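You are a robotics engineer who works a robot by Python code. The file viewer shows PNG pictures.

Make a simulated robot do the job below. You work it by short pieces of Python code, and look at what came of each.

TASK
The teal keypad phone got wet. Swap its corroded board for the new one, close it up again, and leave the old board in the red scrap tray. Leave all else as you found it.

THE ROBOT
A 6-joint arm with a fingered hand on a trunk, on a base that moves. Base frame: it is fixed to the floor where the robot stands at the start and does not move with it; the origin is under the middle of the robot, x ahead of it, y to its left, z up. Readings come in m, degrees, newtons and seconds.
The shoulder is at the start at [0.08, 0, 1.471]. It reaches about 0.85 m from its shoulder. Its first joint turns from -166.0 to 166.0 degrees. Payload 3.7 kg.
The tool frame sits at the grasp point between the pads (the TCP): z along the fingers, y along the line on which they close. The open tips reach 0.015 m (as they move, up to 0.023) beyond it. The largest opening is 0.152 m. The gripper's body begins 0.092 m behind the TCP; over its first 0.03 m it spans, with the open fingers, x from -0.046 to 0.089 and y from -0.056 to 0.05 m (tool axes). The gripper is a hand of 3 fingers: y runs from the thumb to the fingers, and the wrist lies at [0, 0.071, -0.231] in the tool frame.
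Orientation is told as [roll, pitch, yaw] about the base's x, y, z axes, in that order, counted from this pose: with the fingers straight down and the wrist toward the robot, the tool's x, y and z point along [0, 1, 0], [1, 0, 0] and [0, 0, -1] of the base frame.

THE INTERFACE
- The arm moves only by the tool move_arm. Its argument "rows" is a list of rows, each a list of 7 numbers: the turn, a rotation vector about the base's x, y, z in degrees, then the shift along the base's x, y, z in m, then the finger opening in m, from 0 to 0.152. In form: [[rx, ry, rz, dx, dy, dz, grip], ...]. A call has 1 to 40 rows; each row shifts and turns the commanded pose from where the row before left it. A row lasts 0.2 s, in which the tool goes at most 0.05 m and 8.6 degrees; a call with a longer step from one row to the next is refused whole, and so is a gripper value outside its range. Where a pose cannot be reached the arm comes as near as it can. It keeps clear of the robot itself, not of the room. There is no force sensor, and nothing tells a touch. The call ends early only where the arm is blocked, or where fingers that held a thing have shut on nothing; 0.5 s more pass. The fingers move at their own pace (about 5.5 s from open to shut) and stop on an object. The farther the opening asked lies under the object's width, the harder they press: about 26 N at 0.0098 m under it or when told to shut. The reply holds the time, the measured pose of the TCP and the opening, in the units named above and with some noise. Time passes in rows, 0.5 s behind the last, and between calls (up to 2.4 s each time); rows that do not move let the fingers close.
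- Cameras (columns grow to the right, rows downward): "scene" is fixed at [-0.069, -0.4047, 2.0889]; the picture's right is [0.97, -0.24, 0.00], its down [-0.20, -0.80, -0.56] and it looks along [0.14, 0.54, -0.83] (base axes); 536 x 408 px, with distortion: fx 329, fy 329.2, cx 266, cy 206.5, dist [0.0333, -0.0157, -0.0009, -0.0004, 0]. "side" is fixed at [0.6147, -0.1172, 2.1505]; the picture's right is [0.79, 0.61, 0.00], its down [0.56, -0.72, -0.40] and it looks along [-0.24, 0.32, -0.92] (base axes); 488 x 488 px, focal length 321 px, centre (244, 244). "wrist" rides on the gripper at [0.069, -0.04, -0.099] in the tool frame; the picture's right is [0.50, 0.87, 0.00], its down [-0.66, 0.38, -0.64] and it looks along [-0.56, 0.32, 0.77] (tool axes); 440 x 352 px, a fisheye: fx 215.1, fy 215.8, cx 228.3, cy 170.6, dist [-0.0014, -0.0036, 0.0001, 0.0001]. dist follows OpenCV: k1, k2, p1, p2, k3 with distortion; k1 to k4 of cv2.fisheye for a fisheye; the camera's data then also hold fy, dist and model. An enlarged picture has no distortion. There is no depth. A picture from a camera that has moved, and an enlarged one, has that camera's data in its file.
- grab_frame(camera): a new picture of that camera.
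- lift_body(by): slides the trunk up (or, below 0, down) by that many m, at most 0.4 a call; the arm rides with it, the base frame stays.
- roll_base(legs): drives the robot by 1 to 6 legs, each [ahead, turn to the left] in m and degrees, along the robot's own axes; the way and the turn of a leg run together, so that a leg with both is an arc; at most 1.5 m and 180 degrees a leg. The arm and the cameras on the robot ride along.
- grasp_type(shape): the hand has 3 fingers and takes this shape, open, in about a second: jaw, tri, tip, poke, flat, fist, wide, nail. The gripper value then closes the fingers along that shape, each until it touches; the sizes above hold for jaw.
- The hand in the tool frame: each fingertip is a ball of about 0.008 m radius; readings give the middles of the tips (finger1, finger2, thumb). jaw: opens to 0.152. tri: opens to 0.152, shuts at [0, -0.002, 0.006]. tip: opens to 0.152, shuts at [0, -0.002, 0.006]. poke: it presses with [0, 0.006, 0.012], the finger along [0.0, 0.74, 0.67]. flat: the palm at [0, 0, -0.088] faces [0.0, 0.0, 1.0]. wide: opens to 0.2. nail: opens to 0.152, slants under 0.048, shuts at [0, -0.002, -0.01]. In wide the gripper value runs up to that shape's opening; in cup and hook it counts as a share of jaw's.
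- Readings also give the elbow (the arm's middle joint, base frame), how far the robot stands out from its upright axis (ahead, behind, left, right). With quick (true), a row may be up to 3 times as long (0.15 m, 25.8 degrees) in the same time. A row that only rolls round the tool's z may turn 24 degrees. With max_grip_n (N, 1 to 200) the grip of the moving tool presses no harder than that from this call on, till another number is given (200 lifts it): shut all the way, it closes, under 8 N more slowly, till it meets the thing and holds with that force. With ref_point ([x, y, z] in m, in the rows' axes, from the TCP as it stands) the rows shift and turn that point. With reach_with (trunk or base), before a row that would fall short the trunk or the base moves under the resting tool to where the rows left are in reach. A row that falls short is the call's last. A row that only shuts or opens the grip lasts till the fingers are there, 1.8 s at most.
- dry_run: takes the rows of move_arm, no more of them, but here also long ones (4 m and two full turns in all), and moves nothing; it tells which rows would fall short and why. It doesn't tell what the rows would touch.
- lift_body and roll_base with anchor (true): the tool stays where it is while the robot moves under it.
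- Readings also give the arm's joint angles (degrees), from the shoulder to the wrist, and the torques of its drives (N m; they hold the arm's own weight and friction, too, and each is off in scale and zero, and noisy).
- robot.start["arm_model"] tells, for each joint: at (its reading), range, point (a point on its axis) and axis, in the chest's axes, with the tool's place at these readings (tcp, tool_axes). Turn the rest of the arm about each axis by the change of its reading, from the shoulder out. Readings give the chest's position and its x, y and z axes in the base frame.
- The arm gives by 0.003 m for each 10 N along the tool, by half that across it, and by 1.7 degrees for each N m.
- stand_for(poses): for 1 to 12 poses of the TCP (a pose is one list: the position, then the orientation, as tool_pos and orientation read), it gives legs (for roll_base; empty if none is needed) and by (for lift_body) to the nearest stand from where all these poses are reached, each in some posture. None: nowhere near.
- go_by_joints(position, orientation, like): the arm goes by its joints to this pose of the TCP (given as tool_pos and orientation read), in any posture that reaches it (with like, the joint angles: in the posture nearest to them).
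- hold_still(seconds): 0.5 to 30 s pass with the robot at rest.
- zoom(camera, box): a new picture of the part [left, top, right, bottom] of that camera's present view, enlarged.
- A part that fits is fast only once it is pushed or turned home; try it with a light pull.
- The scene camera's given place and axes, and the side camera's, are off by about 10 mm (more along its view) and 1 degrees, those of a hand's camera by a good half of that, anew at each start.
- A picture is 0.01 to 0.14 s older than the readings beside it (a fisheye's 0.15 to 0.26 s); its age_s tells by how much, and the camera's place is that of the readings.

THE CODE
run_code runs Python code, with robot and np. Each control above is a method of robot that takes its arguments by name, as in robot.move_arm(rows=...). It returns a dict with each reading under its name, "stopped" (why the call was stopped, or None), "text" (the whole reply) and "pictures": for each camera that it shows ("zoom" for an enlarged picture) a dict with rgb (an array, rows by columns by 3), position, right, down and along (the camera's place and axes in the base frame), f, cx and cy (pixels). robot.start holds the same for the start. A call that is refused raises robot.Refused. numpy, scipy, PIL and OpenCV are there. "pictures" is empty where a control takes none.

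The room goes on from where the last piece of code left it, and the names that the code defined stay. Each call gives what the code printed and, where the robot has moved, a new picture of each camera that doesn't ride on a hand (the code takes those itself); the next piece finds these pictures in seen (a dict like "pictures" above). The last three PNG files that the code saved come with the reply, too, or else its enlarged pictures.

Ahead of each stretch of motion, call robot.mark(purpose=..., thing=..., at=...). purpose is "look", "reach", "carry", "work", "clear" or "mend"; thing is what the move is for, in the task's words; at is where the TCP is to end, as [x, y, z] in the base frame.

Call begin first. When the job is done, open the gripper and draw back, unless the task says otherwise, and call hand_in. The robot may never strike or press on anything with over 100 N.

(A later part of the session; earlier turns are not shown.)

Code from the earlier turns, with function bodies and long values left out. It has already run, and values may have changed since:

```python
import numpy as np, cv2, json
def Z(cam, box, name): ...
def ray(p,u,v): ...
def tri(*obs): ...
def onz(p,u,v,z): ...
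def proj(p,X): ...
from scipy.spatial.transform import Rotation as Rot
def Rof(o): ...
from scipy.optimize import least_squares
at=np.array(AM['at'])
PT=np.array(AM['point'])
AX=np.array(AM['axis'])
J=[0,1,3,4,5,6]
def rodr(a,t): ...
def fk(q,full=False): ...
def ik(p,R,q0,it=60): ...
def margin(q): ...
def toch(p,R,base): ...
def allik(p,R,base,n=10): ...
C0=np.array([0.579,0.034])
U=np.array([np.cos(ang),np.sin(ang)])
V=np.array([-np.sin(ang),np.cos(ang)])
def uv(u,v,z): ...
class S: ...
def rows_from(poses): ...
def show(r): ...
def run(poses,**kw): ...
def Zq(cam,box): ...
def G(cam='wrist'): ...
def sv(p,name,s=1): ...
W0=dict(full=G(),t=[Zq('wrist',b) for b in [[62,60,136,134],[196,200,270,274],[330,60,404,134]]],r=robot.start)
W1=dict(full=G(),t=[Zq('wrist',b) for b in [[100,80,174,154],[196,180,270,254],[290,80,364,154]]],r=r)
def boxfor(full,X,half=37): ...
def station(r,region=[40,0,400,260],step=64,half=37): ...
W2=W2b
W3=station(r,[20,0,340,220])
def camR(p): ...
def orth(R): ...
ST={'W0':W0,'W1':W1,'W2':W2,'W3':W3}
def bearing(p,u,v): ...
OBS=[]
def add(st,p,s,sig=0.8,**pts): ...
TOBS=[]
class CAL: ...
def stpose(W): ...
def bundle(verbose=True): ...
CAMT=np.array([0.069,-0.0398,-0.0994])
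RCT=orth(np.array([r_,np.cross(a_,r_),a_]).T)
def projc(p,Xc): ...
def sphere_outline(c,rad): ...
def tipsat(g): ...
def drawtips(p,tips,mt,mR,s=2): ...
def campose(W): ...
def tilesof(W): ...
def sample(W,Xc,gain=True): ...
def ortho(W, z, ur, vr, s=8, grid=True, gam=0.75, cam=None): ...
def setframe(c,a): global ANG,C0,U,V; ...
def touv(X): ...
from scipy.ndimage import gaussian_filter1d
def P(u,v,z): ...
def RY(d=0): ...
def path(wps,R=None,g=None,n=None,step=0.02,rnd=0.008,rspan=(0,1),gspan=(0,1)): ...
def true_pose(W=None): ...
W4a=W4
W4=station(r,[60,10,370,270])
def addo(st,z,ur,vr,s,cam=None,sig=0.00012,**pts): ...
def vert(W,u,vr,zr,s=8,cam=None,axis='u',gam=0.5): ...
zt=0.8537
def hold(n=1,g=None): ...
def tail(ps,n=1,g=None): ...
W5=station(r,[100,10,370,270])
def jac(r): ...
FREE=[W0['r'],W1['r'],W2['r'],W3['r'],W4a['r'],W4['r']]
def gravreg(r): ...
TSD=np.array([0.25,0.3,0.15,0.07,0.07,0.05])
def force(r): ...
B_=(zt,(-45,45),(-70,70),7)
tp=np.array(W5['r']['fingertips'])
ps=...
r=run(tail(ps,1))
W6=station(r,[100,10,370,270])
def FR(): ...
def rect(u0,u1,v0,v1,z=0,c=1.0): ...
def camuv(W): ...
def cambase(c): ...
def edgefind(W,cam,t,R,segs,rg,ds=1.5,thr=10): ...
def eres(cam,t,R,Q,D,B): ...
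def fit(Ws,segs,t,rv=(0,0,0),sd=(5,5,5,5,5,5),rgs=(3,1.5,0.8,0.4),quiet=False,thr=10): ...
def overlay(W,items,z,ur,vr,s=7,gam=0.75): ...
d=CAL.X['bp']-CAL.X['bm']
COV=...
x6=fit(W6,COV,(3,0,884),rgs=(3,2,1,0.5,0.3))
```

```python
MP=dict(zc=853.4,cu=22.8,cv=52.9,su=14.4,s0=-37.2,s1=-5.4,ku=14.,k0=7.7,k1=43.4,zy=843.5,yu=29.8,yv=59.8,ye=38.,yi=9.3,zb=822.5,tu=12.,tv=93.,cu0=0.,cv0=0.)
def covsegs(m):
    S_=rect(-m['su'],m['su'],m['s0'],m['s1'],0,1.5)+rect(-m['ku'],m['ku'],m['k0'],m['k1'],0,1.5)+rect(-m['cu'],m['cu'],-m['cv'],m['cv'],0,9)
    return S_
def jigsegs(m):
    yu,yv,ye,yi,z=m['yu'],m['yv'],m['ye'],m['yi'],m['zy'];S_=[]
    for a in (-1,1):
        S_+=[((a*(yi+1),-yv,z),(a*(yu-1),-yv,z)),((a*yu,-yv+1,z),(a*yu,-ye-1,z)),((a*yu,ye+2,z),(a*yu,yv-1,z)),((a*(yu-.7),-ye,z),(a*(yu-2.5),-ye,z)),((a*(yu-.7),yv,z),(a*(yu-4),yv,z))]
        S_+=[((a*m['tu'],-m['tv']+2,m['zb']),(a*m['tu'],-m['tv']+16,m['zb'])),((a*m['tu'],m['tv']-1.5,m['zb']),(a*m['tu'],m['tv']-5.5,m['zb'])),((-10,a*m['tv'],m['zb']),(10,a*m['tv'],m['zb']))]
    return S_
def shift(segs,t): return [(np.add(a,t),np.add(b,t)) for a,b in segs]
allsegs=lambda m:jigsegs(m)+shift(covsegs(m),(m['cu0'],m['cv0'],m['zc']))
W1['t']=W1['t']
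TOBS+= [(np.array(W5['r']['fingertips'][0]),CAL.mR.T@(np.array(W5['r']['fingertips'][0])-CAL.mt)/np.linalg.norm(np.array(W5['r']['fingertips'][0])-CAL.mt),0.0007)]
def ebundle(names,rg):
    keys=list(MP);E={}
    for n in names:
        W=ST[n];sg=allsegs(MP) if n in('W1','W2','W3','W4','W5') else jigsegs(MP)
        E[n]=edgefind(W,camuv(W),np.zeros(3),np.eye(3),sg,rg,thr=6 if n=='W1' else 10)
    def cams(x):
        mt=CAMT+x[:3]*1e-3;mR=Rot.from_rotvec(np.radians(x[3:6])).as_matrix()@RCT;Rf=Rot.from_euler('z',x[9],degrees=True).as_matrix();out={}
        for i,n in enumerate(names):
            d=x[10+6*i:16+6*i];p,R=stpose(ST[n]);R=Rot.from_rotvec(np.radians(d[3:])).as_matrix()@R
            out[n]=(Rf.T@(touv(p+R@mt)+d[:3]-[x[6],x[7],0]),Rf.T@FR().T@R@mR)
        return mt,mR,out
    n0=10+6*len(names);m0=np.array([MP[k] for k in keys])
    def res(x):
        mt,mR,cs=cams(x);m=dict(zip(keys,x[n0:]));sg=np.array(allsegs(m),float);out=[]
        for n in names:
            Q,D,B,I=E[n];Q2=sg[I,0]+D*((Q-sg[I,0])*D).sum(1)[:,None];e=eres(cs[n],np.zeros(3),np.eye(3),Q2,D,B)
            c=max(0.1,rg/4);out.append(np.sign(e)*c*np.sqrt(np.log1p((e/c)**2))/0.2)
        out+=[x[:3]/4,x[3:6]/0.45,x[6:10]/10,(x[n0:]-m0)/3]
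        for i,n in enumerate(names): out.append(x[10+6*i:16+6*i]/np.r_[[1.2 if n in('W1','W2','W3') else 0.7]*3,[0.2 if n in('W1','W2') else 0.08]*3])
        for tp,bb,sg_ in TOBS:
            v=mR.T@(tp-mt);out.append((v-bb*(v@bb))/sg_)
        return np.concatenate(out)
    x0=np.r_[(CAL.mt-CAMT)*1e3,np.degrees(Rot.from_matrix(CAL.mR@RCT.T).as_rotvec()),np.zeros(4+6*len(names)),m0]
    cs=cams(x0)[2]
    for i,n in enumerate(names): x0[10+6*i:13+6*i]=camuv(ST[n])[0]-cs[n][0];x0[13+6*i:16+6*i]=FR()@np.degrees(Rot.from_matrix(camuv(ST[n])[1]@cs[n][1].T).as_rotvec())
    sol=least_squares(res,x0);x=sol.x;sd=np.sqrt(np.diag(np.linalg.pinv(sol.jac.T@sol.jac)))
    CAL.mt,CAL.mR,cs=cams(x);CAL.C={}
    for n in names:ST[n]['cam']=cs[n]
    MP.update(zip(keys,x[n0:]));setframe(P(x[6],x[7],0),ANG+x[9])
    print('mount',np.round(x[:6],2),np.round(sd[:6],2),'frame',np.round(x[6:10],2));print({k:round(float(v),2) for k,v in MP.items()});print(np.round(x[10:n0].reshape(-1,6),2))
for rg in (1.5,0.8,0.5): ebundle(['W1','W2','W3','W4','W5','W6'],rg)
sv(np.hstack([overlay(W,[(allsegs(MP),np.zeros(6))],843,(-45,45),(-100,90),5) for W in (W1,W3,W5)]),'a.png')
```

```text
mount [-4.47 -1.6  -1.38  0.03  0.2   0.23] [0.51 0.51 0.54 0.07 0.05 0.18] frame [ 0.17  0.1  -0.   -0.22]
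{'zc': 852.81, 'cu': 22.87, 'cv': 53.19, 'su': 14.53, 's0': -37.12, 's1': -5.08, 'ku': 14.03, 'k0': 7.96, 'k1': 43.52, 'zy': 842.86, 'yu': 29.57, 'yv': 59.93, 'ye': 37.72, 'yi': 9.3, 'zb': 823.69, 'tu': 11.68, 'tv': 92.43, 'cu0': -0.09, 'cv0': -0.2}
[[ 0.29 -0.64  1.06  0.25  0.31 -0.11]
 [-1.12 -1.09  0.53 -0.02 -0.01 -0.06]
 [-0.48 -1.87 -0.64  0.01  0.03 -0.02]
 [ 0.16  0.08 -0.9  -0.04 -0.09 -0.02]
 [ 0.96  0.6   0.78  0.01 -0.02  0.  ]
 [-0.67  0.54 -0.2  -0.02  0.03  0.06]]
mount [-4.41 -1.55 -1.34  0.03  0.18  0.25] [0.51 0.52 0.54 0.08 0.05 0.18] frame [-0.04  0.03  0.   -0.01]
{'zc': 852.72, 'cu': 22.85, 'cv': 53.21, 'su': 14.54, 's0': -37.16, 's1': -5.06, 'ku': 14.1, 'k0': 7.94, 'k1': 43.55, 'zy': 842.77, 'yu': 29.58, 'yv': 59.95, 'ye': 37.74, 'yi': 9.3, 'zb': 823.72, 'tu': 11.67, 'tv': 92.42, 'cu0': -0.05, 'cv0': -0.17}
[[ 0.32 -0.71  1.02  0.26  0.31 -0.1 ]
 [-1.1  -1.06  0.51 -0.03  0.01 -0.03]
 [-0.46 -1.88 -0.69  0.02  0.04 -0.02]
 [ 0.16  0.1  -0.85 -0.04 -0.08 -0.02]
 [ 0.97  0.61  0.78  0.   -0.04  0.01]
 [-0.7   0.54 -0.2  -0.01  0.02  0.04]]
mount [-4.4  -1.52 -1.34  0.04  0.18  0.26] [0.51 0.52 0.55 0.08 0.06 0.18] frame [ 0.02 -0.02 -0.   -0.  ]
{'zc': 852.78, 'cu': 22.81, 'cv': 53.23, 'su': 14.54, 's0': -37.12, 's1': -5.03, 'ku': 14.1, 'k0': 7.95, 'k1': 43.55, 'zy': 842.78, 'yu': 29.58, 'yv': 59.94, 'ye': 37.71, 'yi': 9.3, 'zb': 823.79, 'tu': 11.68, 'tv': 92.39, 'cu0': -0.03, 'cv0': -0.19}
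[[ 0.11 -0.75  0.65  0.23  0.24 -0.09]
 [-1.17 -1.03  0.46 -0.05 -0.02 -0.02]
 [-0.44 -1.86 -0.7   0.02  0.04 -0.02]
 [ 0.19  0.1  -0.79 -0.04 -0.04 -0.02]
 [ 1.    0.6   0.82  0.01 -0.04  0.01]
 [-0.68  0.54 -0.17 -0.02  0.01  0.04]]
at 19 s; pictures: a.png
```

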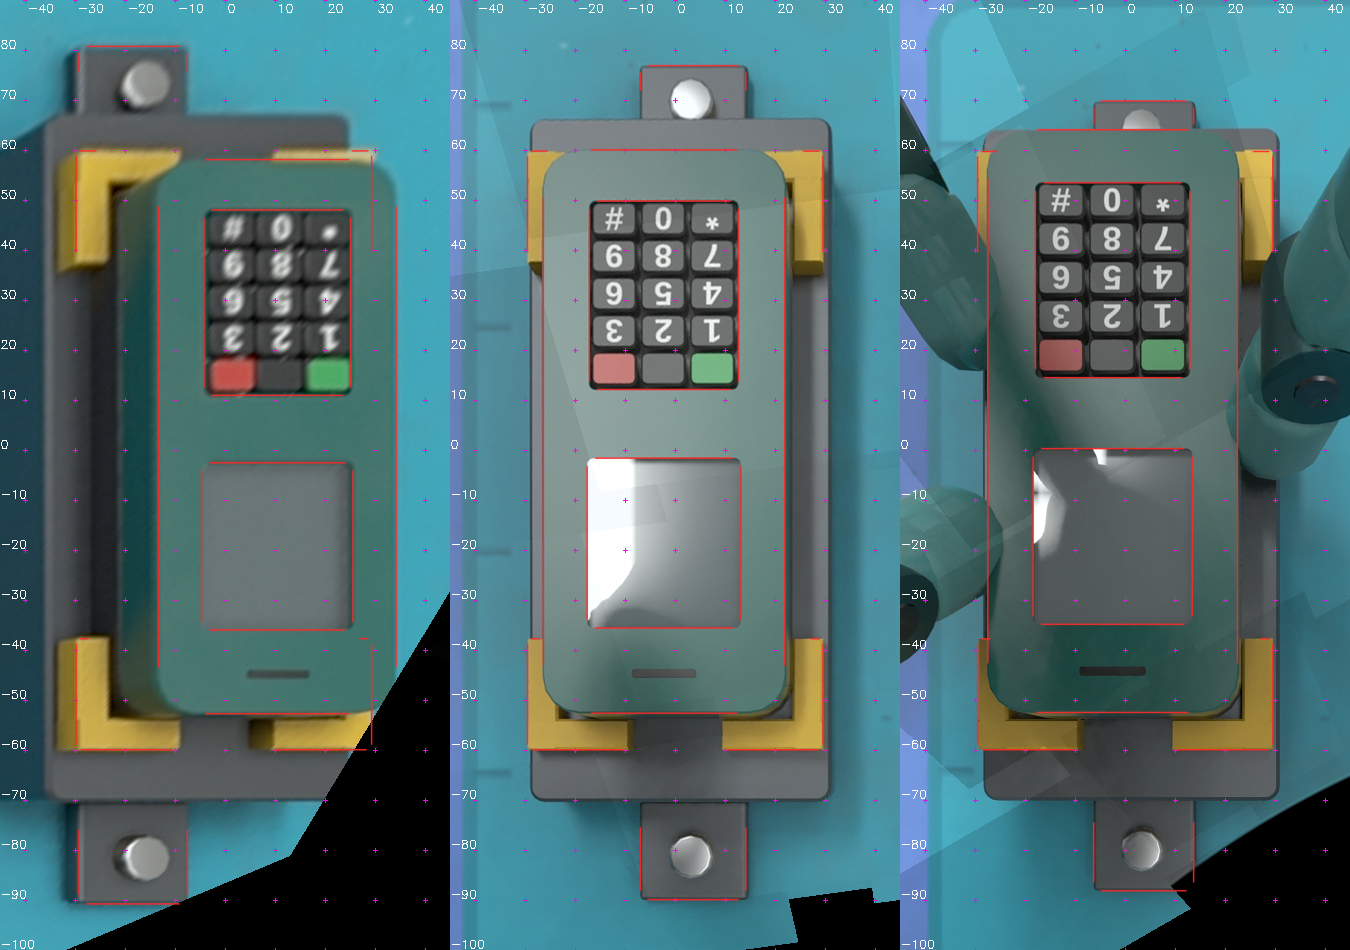

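```python
COV=covsegs(MP)+rect(-6,6,-46.6,-45,0,.4);JIG=jigsegs(MP)
def loc(W,segs=None,sd=(1.5,1.5,1.5,.15,.15,.15),rgs=(2.5,1.2,0.6,0.4),x_ref=np.zeros(6)):
    W.pop('cam',None);o,Rc=camuv(W);p=touv(stpose(W)[0])
    Rr=Rot.from_rotvec(np.radians(x_ref[3:])).as_matrix()
    sg=[(Rr@np.array(a,float)+x_ref[:3]-p,Rr@np.array(b,float)+x_ref[:3]-p) for a,b in (segs or JIG)]
    x=fit(W,sg,p,sd=sd,rgs=rgs);R=Rot.from_rotvec(np.radians(x[3:])).as_matrix()
    W['cam']=(R.T@(o-x[:3])+p,R.T@Rc);print('  reading',np.round(p,2),'true tcp',tcp(W),'cmd',np.round(touv(S.p),2))
def tcpR(W):
    o,Rc=camuv(W);R=Rc@CAL.mR.T;return o-R@CAL.mt*1e3,R
def tcp(W):
    p,R=tcpR(W);return np.round(np.r_[p,Rot.from_matrix(R@(FR().T@RY()).T).as_euler('xyz',degrees=True)],2)
for n in ['W4','W5','W6']:print(n,tcp(ST[n]))
for nm in ['sp1','sp3']:
    A=np.zeros((3,3));b=np.zeros(3)
    for s_,m,bb,sg in OBS:
        if m==nm and s_ in ST:o,R=camuv(ST[s_]);d=R@bb;M=np.eye(3)-np.outer(d,d);A+=M;b+=M@o
    print(nm,np.linalg.solve(A,b))
x6=fit(W6,COV,x6[:3],x6[3:],rgs=(1,.5,.3));print('cmd',touv(S.p))
robot.mark(purpose='carry',thing='teal keypad phone front cover',at=P(84,62,835).tolist())
r=run(tail(path([P(70,54,883),P(84,62,860),P(84,62,834.6)],RY(),step=0.022),1))
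W7=station(r,[30,10,420,270]);ST['W7']=W7;print(tcp(W7),force(r))
x7=fit(W7,COV,tcp(W7)[:3]+x6[:3]-tcp(W6)[:3],x6[3:])
sv(W7['full'],'a.png',2)
sO=Zq('side',[225,310,295,380]);cO=Zq('scene',[365,238,421,290]);sv(sO,'b.png');sv(cO,'c.png')
```

```text
W4 [-10.84  -0.2  879.83  -0.19   0.14   0.1 ]
W5 [-16.24   1.21 855.46  -0.01   0.21   0.25]
W6 [-15.76   0.85 884.35  -0.13   0.08   0.1 ]
sp1 [ 60.0253 -16.0594 820.3068]
sp3 [ 89.5453 117.9477 820.1607]
fit [  4.25  -2.66 882.83  -1.09   2.09   1.87] sd [0.04 0.09 0.14 0.11 0.35 0.06] n 313 in 0.76 med 0.094
cmd [-16.1031   1.1579 885.    ]
stopped None
clock 21.7
tool_pos [0.6596, 0.0589, 0.8345]
orientation [0.0, 0.3, 157.2]
grip_width 0.0538
fingertips [[0.0158, 0.0094, 0.0031], [-0.0159, 0.0083, 0.0048], [0.0004, -0.0469, 0.0061]]
joint angles [-43.6, -1.7, 0.0, 100.7, -31.8, -74.0, -126.2]
joint torques [-0.52, 4.21, -0.82, 3.33, -0.49, 0.47, 0.01]
robot x, y, heading [0.2622, -0.0358, -14.6]
chest position [0.262, -0.0343, 1.4001]
cmd [0.6587 0.0591 0.8346] err mm [ 0.8795 -0.1638 -0.1   ]
[ 84.05  61.8  833.6    0.12  -0.21   0.13] (array([ 0.6,  0.9, -4.3]), array([ 0.  , -0.14,  0.01]))
fit [103.6   58.5  831.28   0.75   1.44   1.6 ] sd [0.03 0.05 0.11 0.11 0.32 0.05] n 313 in 0.91 med 0.035
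at 22 s; pictures: scene, side, a.png, b.png, c.png
```

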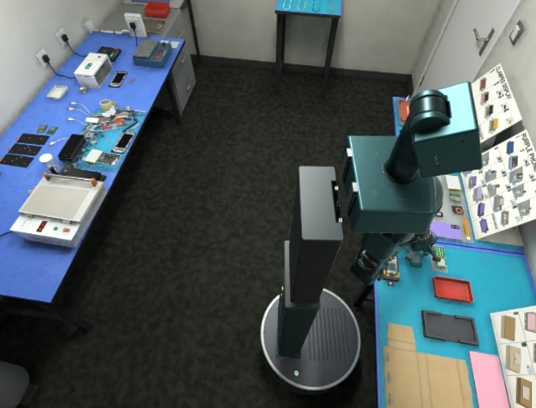

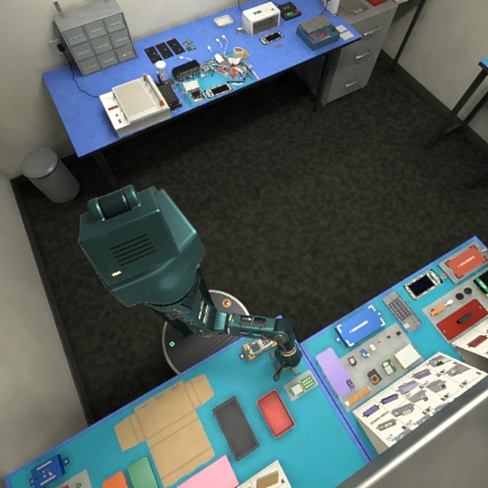

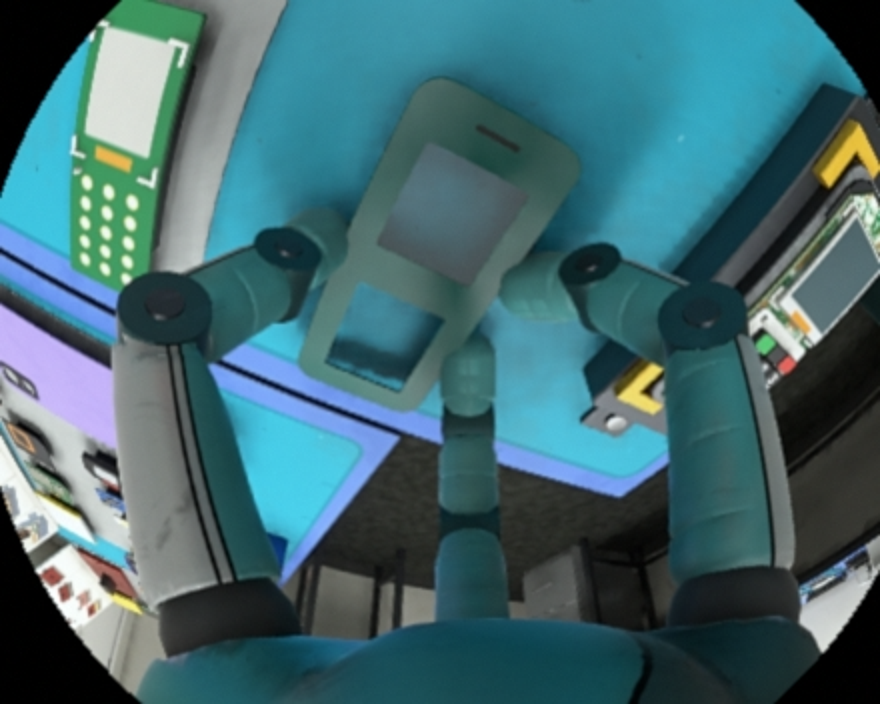

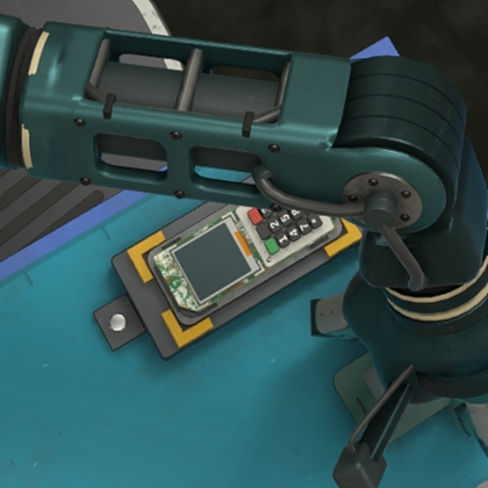

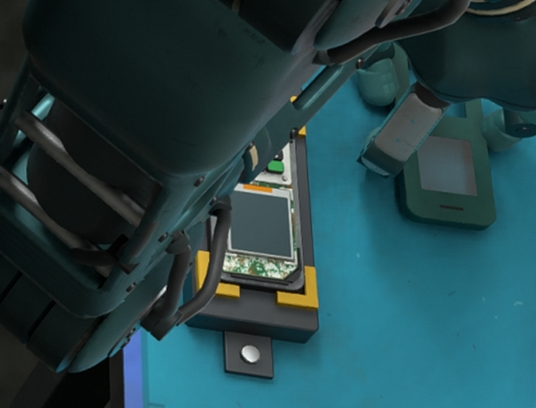

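```python
robot.mark(purpose='clear',thing='teal keypad phone front cover',at=P(84,62,835).tolist())
r=run(hold(2,0.088))
W8=station(r,[20,0,440,270]);ST['W8']=W8;print(tcp(W8),force(r))
loc(W8)
x8=fit(W8,COV,x7[:3]-[0,0,3],(0,0,1.6))
sv(W8['full'],'a.png',2)
sv(Zq('wrist',[350,50,440,200]),'b.png',2)
sv(np.hstack([overlay(W8,[(JIG,np.zeros(6))],848,(-45,45),(-75,75),6),overlay(W8,[],833,(180,270),(-10,140),6)]),'c.png')
```

```text
stopped None
clock 24.6
tool_pos [0.6593, 0.0597, 0.8362]
orientation [0.2, -0.1, 157.3]
grip_width 0.0889
fingertips [[0.0474, 0.0278, 0.007], [-0.0439, 0.0248, 0.0059], [-0.0001, -0.0532, 0.0062]]
joint angles [-43.5, -1.3, 0.0, 100.6, -31.5, -74.6, -126.6]
joint torques [0.14, 2.17, -0.86, 1.94, -0.5, 0.15, -0.11]
robot x, y, heading [0.2622, -0.0358, -14.6]
chest position [0.2619, -0.034, 1.4]
cmd [0.6587 0.0591 0.8346] err mm [0.5795 0.6362 1.6   ]
[ 84.37  63.59 836.3   -0.1    0.18   0.02] (array([ 1.1, -0.8, -8.5]), array([ 0.1 , -0.13,  0.04]))
fit [ 83.    64.1  836.18   0.12   0.03   0.02] sd [0.13 0.18 0.16 0.07 0.09 0.08] n 133 in 0.75 med 0.037
  reading [ 84.37  63.59 836.3 ] true tcp [ 85.74  63.07 836.42  -0.23   0.15  -0.  ] cmd [ 84.   62.  834.6]
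fit [105.65  60.62 828.21  -0.18  -0.34   0.21] sd [0.03 0.05 0.12 0.11 0.28 0.05] n 330 in 0.97 med 0.03
at 25 s; pictures: scene, side, a.png, b.png, c.png
```

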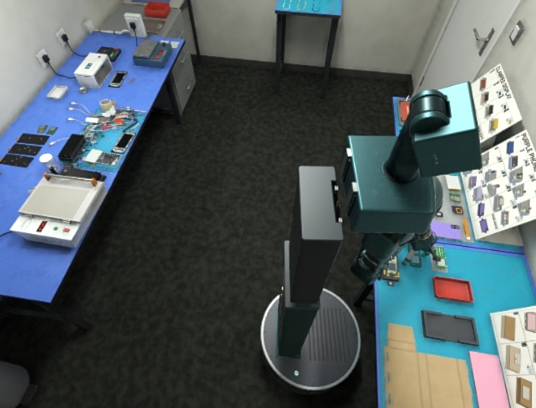

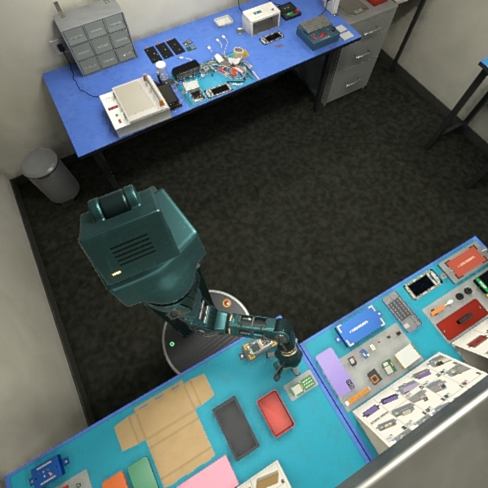

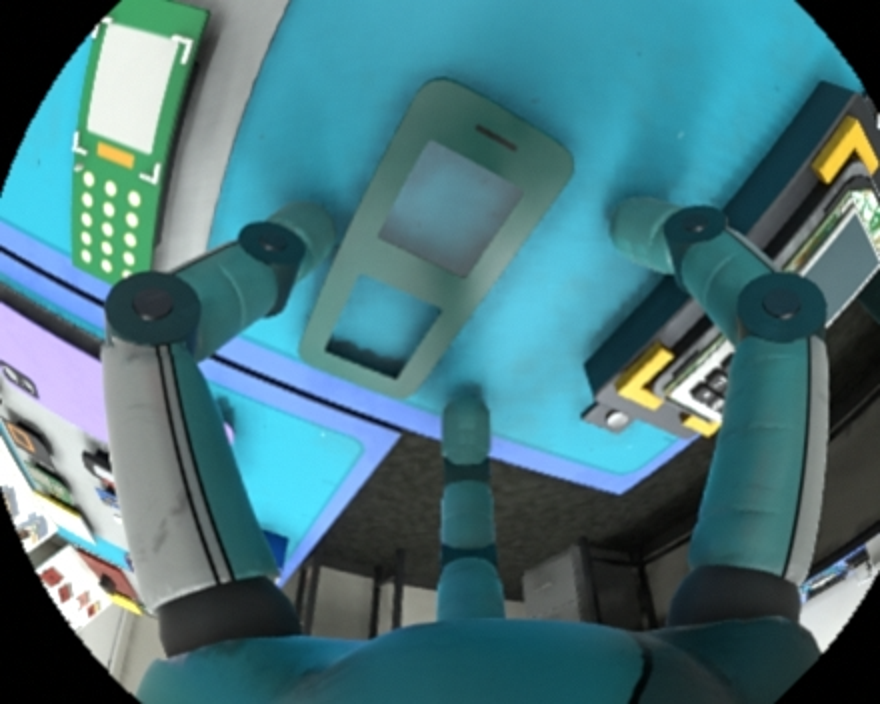

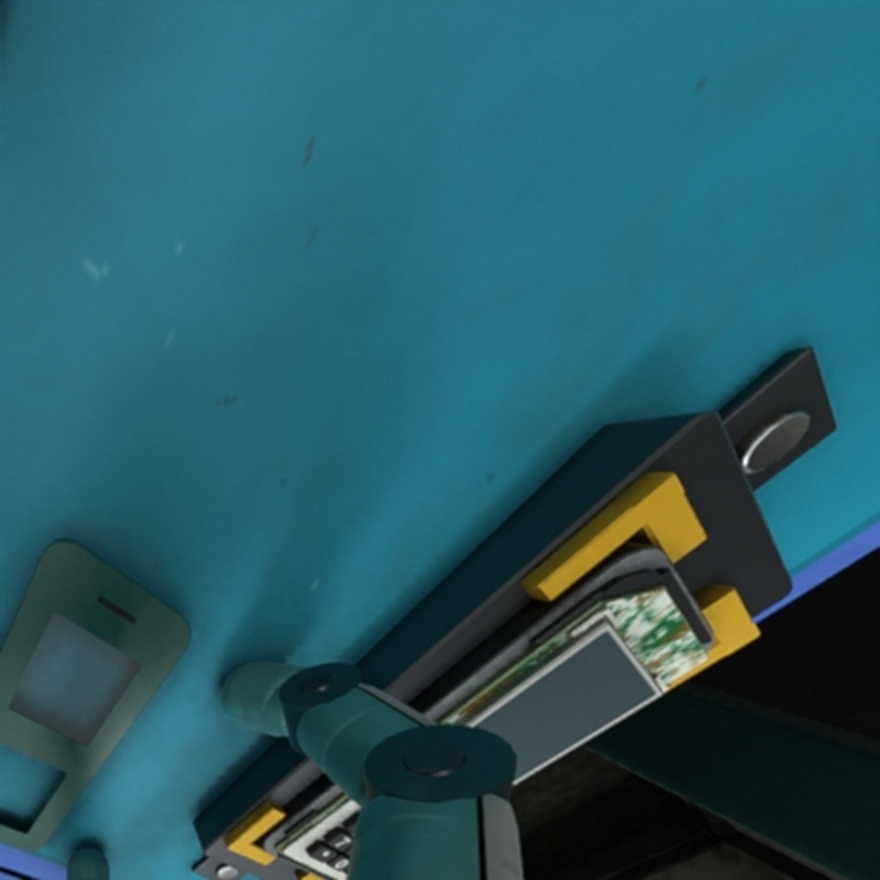

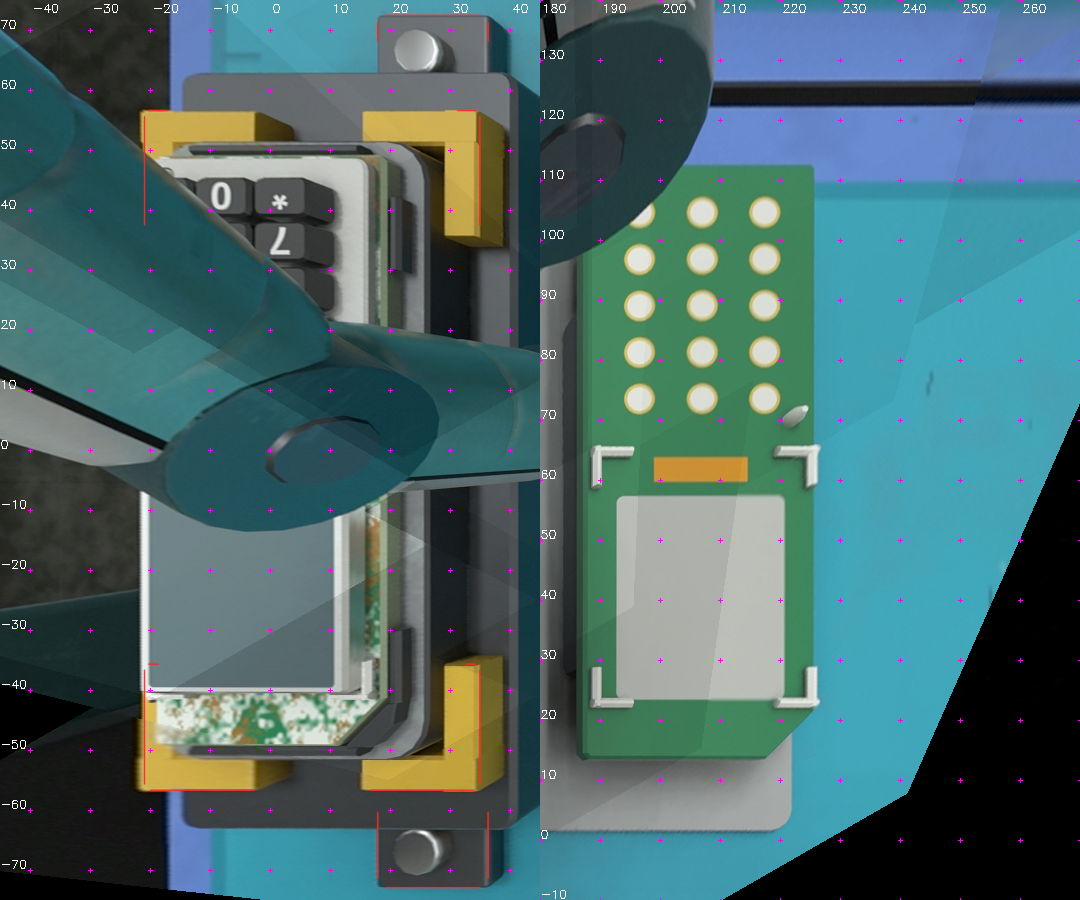

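```python
XC=x8.copy()
robot.mark(purpose='clear',thing='teal keypad phone front cover',at=P(66,55,886).tolist())
r=run(path([P(84,62,860),P(66,55,886)],step=0.02));FREE+= [W6['r'],r]
W9=station(r,[20,0,400,250]);ST['W9']=W9
robot.mark(purpose='reach',thing='keypad',at=P(-8,22,880).tolist())
r=robot.grasp_type(shape='nail');show(r);print(r['text']);S.g=r['grip_width']
ps=[(p,R,0.075) for p,R,g in path([P(-8,22,884)],n=9)]
r=run(tail(ps,1));FREE.append(r)
W10=station(r,[60,10,370,270]);ST['W10']=W10;loc(W10)
sv(W10['full'],'a.png',2)
sv(np.hstack([overlay(W,[],848,(-35,35),(-65,65),8) for W in (W9,W10)]),'c.png')
```

```text
stopped None
clock 25.9
tool_pos [0.6386, 0.0594, 0.8843]
orientation [0.0, 0.2, 157.2]
grip_width 0.0877
fingertips [[0.0451, 0.0259, 0.0055], [-0.0455, 0.0256, 0.006], [-0.0001, -0.0532, 0.0062]]
joint angles [-45.7, -3.7, 0.0, 113.6, -31.5, -84.5, -130.4]
joint torques [-0.57, 5.1, -0.84, 4.43, -0.69, 0.25, -0.05]
robot x, y, heading [0.2622, -0.0358, -14.6]
chest position [0.2629, -0.0332, 1.4008]
cmd [0.6394 0.0596 0.886 ] err mm [-0.8144 -0.1872 -1.7   ]
stopped None
clock 26.8
tool_pos [0.639, 0.0595, 0.8843]
orientation [0.0, 0.2, 157.2]
grip_width 0.1454
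fingertips [[0.072, 0.0425, 0.0064], [-0.0718, 0.0418, 0.0066], [-0.0002, -0.0824, 0.0069]]
joint angles [-45.6, -3.6, 0.0, 113.6, -31.5, -84.5, -130.4]
joint torques [-0.08, 4.73, -0.73, 4.06, -0.58, 0.33, -0.07]
robot x, y, heading [0.2622, -0.0358, -14.6]
chest position [0.2629, -0.0331, 1.4008]
clock: 26.8
tool_pos: [0.639, 0.0595, 0.8843]
orientation: [0.0, 0.2, 157.2]
grip_width: 0.1454
shape: nail
fingertips: [[0.072, 0.0425, 0.0064], [-0.0718, 0.0418, 0.0066], [-0.0002, -0.0824, 0.0069]]
joint angles: [-45.6, -3.6, 0.0, 113.6, -31.5, -84.5, -130.4]
joint torques: [-0.08, 4.73, -0.73, 4.06, -0.58, 0.33, -0.07]
elbow: [0.3521, -0.0456, 1.0582]
trunk travel left (down, up): [-0.761, 0.079]
robot x, y, heading: [0.2622, -0.0358, -14.6]
stands out: [0.433, 0.268, 0.304, 0.304]
chest position: [0.2629, -0.0331, 1.4008]
chest axes: [[0.9678, -0.2519, 0.0], [0.2519, 0.9678, 0.0], [0.0, 0.0, 1.0]]
stopped None
clock 29.0
tool_pos [0.5598, 0.0576, 0.883]
orientation [0.0, 0.3, 157.2]
grip_width 0.0736
fingertips [[0.0375, 0.0224, 0.006], [-0.0377, 0.0224, 0.0056], [0.0003, -0.0461, 0.0062]]
joint angles [-56.9, -14.7, 0.0, 123.6, -35.8, -89.4, -121.0]
joint torques [0.05, 1.8, -0.87, 4.3, -0.58, 0.2, -0.06]
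robot x, y, heading [0.2622, -0.0358, -14.6]
chest position [0.2628, -0.0332, 1.4008]
cmd [0.5584 0.0578 0.884 ] err mm [ 1.3916 -0.247  -1.    ]
fit [-10.62  22.16 880.73  -0.02   0.09   0.02] sd [0.12 0.1  0.09 0.08 0.13 0.04] n 135 in 0.94 med 0.055
  reading [ -7.31  23.09 882.28] true tcp [ -4.01  24.02 883.84  -0.02  -0.19   0.08] cmd [ -8.  22. 884.]
at 29 s; pictures: scene, side, a.png, c.png
```

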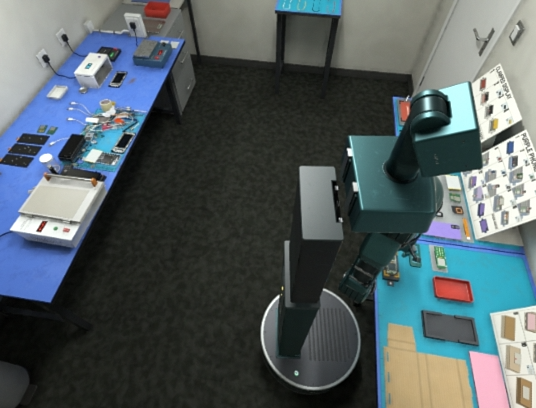

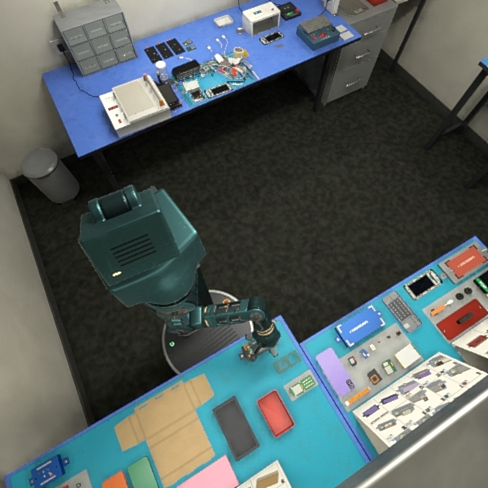

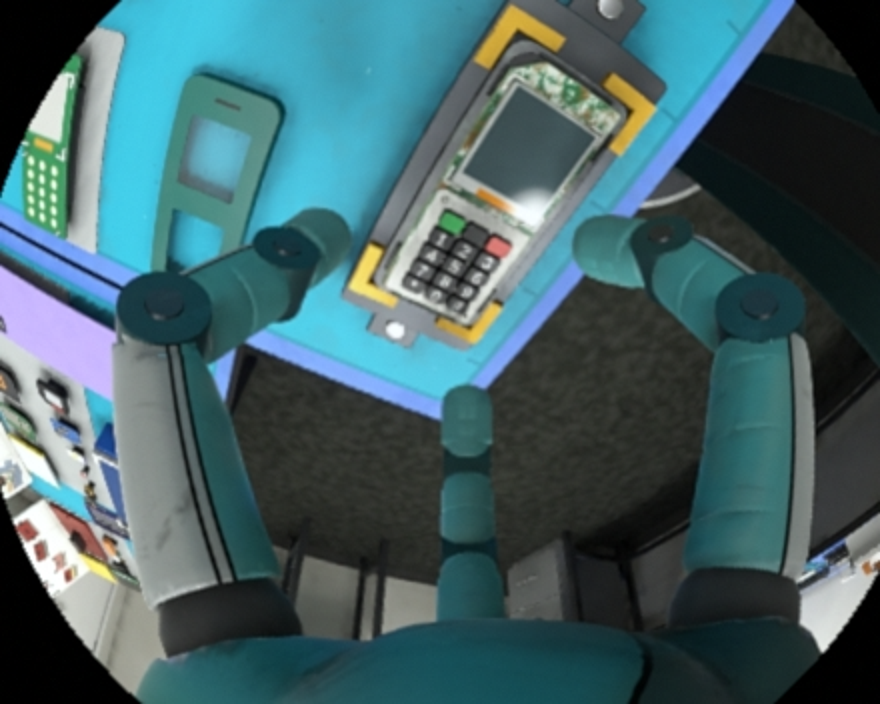

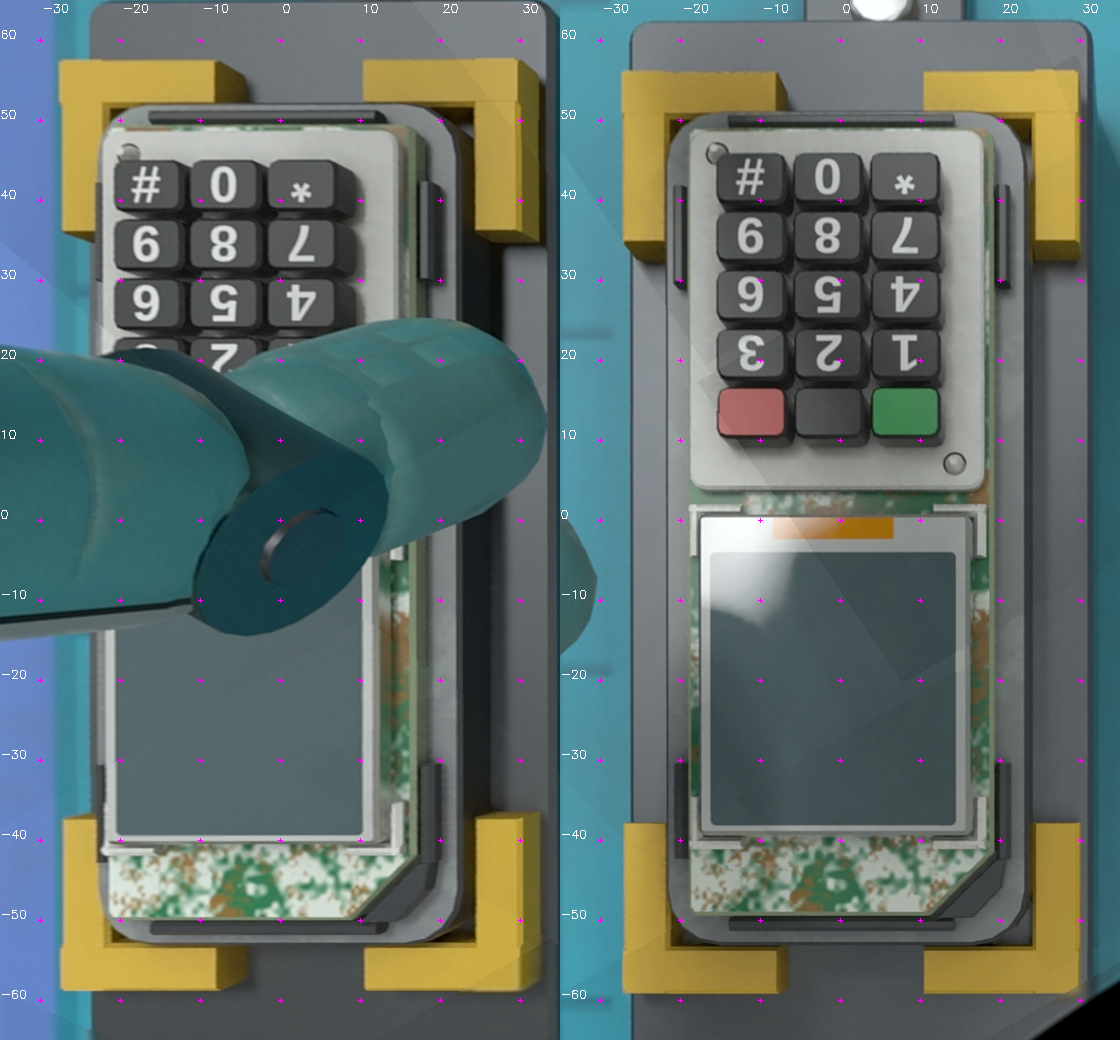

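```python
loc(W9);loc(W7)
def line(Ws,axis,off,z,a,b,rgs=(0.8,0.4,0.25),name='',sdz=2):
    sg=[((0,a,0),(0,b,0))] if axis=='u' else [((a,0,0),(b,0,0))]
    x=fit(Ws,sg,(off,0,z) if axis=='u' else (0,off,z),sd=(3,3,sdz,1e-3,1e-3,1e-3),rgs=rgs,quiet=True,thr=5)
    print(name,axis,round(x[0] if axis=='u' else x[1],2),'z',round(x[2],2));return x
sv(np.hstack([overlay(W,[],848,(0,36),(-56,56),10,0.6) for W in (W7,W8,W9,W10)]),'a.png')
sv(np.vstack([vert(W,u_,(-60,60),(835,860),11,cam=cambase(camuv(W))) for W,u_ in ((W7,22.8),(W7,19),(W8,19),(W8,13.5))]),'b.png')
```

```text
fit [ 64.41  53.94 886.45   0.04   0.03   0.08] sd [0.11 0.16 0.15 0.07 0.09 0.06] n 144 in 0.88 med 0.033
  reading [ 65.95  54.2  885.17] true tcp [ 67.49  54.46 883.89  -0.05  -0.18   0.09] cmd [ -8.  22. 884.]
fit [ 82.47  61.45 831.89   0.27  -0.14   0.12] sd [0.13 0.18 0.16 0.07 0.09 0.08] n 114 in 0.82 med 0.028
  reading [ 84.05  61.8  833.6 ] true tcp [ 85.63  62.17 835.3   -0.15  -0.07   0.01] cmd [ -8.  22. 884.]
at 29 s; pictures: a.png, b.png
```

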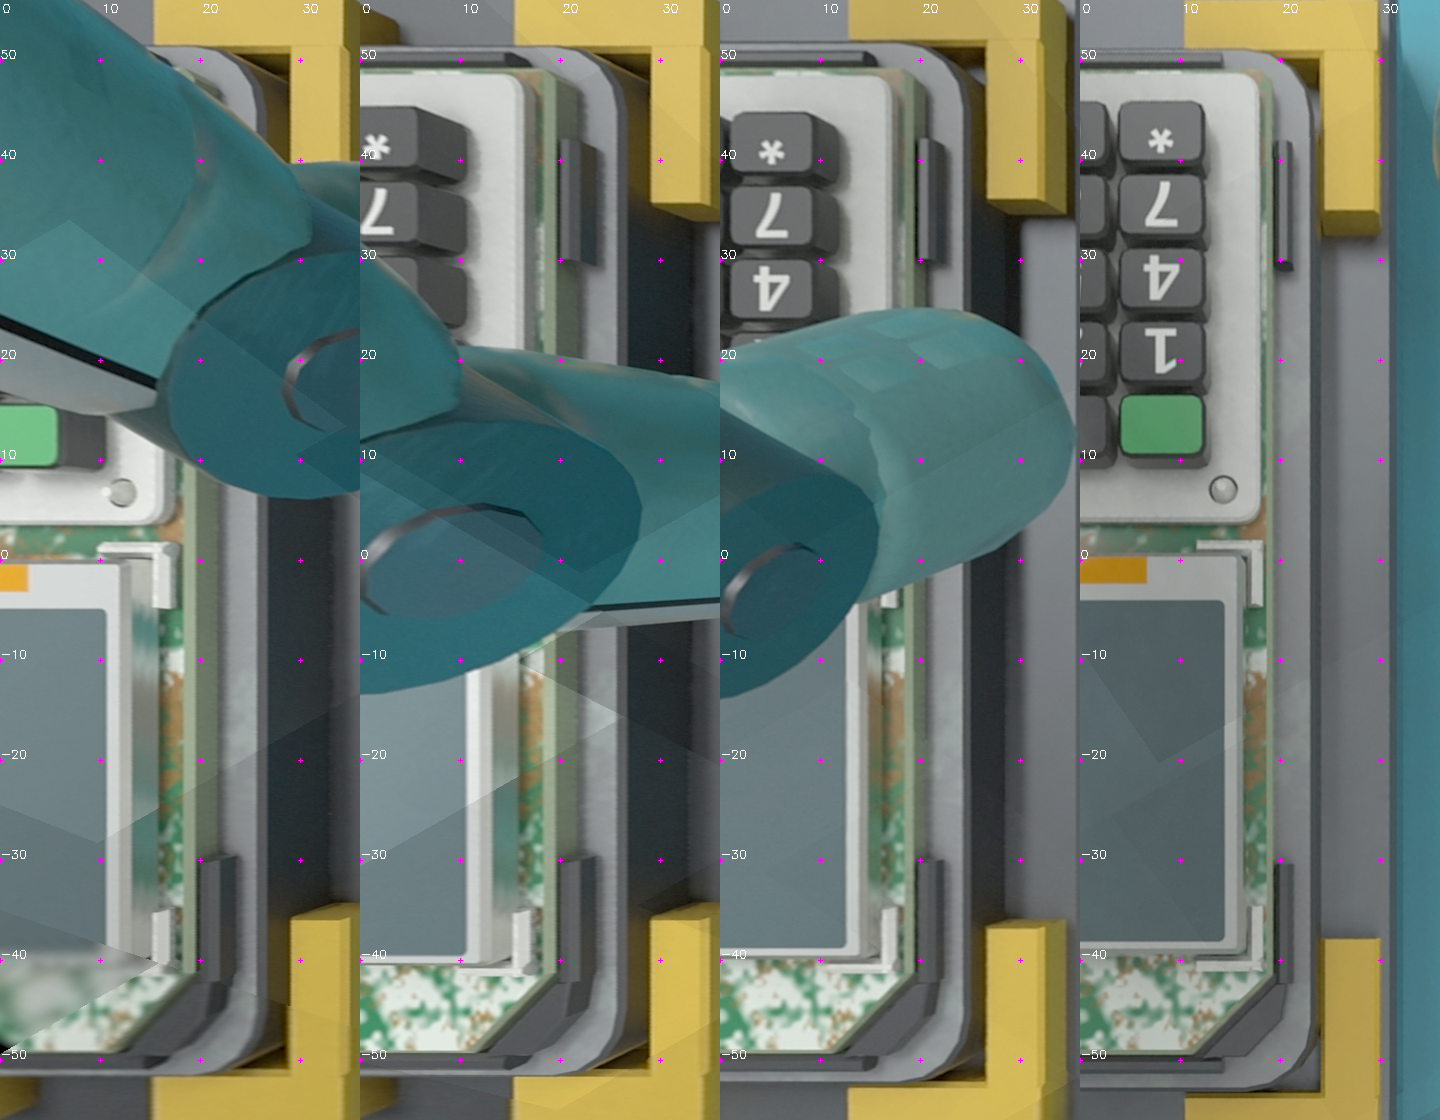

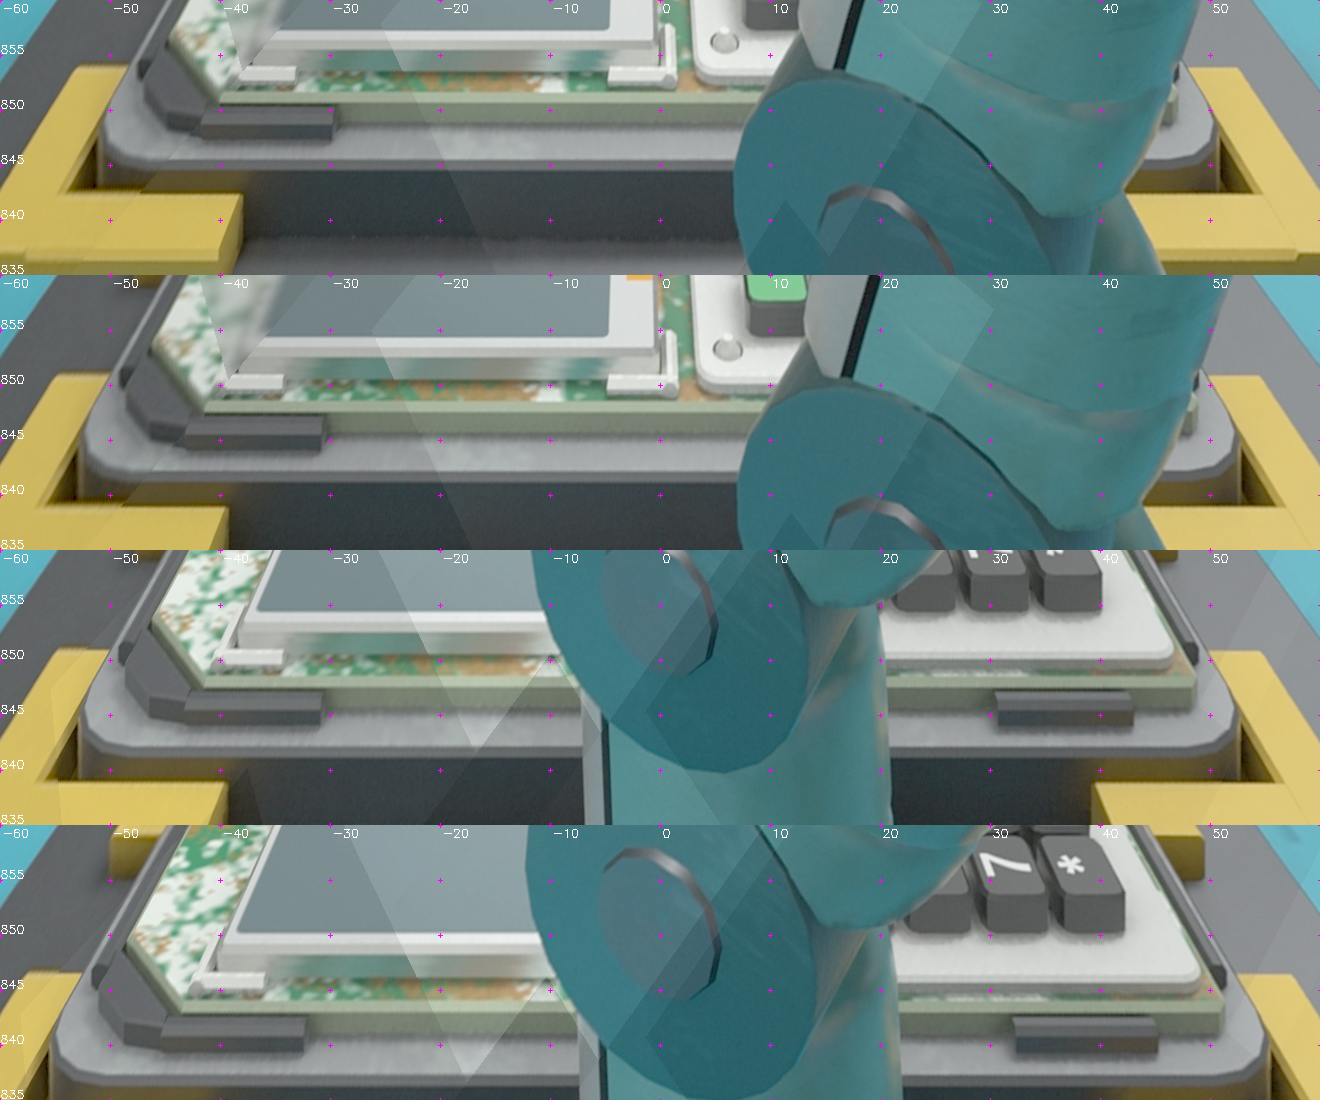

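```python
def lookat(W,Xt,half=22,s=10,up=(0,0,-1),gam=0.6):
    # view centred on a tool-frame point (mm), s px per mm at that distance
    c=CAL.mR.T@(np.array(Xt)-CAL.mt*1e3);n=c/np.linalg.norm(c);upc=CAL.mR.T@np.array(up,float);e2=-(upc-n*(upc@n));e2/=np.linalg.norm(e2);e1=np.cross(e2,n)
    t=(np.arange(int(2*half*s))+.5)/s-half;a,b=np.meshgrid(t,t)
    im=sample(W,c+a[...,None]*e1+b[...,None]*e2);im=(255*(im/255.)**gam).astype(np.uint8)
    m=int(half*s);cv2.circle(im,(m,m),8*s,(255,0,0),1);cv2.circle(im,(m,m),2,(255,255,0),-1);return im
sv(np.vstack([np.hstack([lookat(W,1e3*np.array(t)) for t in W['r']['fingertips']]) for W in (W10,W6)]),'a.png')
sv(Zq('side',[240,320,290,370]),'b.png',2)
sv(cO['rgb'][30:250,330:536],'c.png',4)
```

```text
at 29 s; pictures: a.png, b.png, c.png
```

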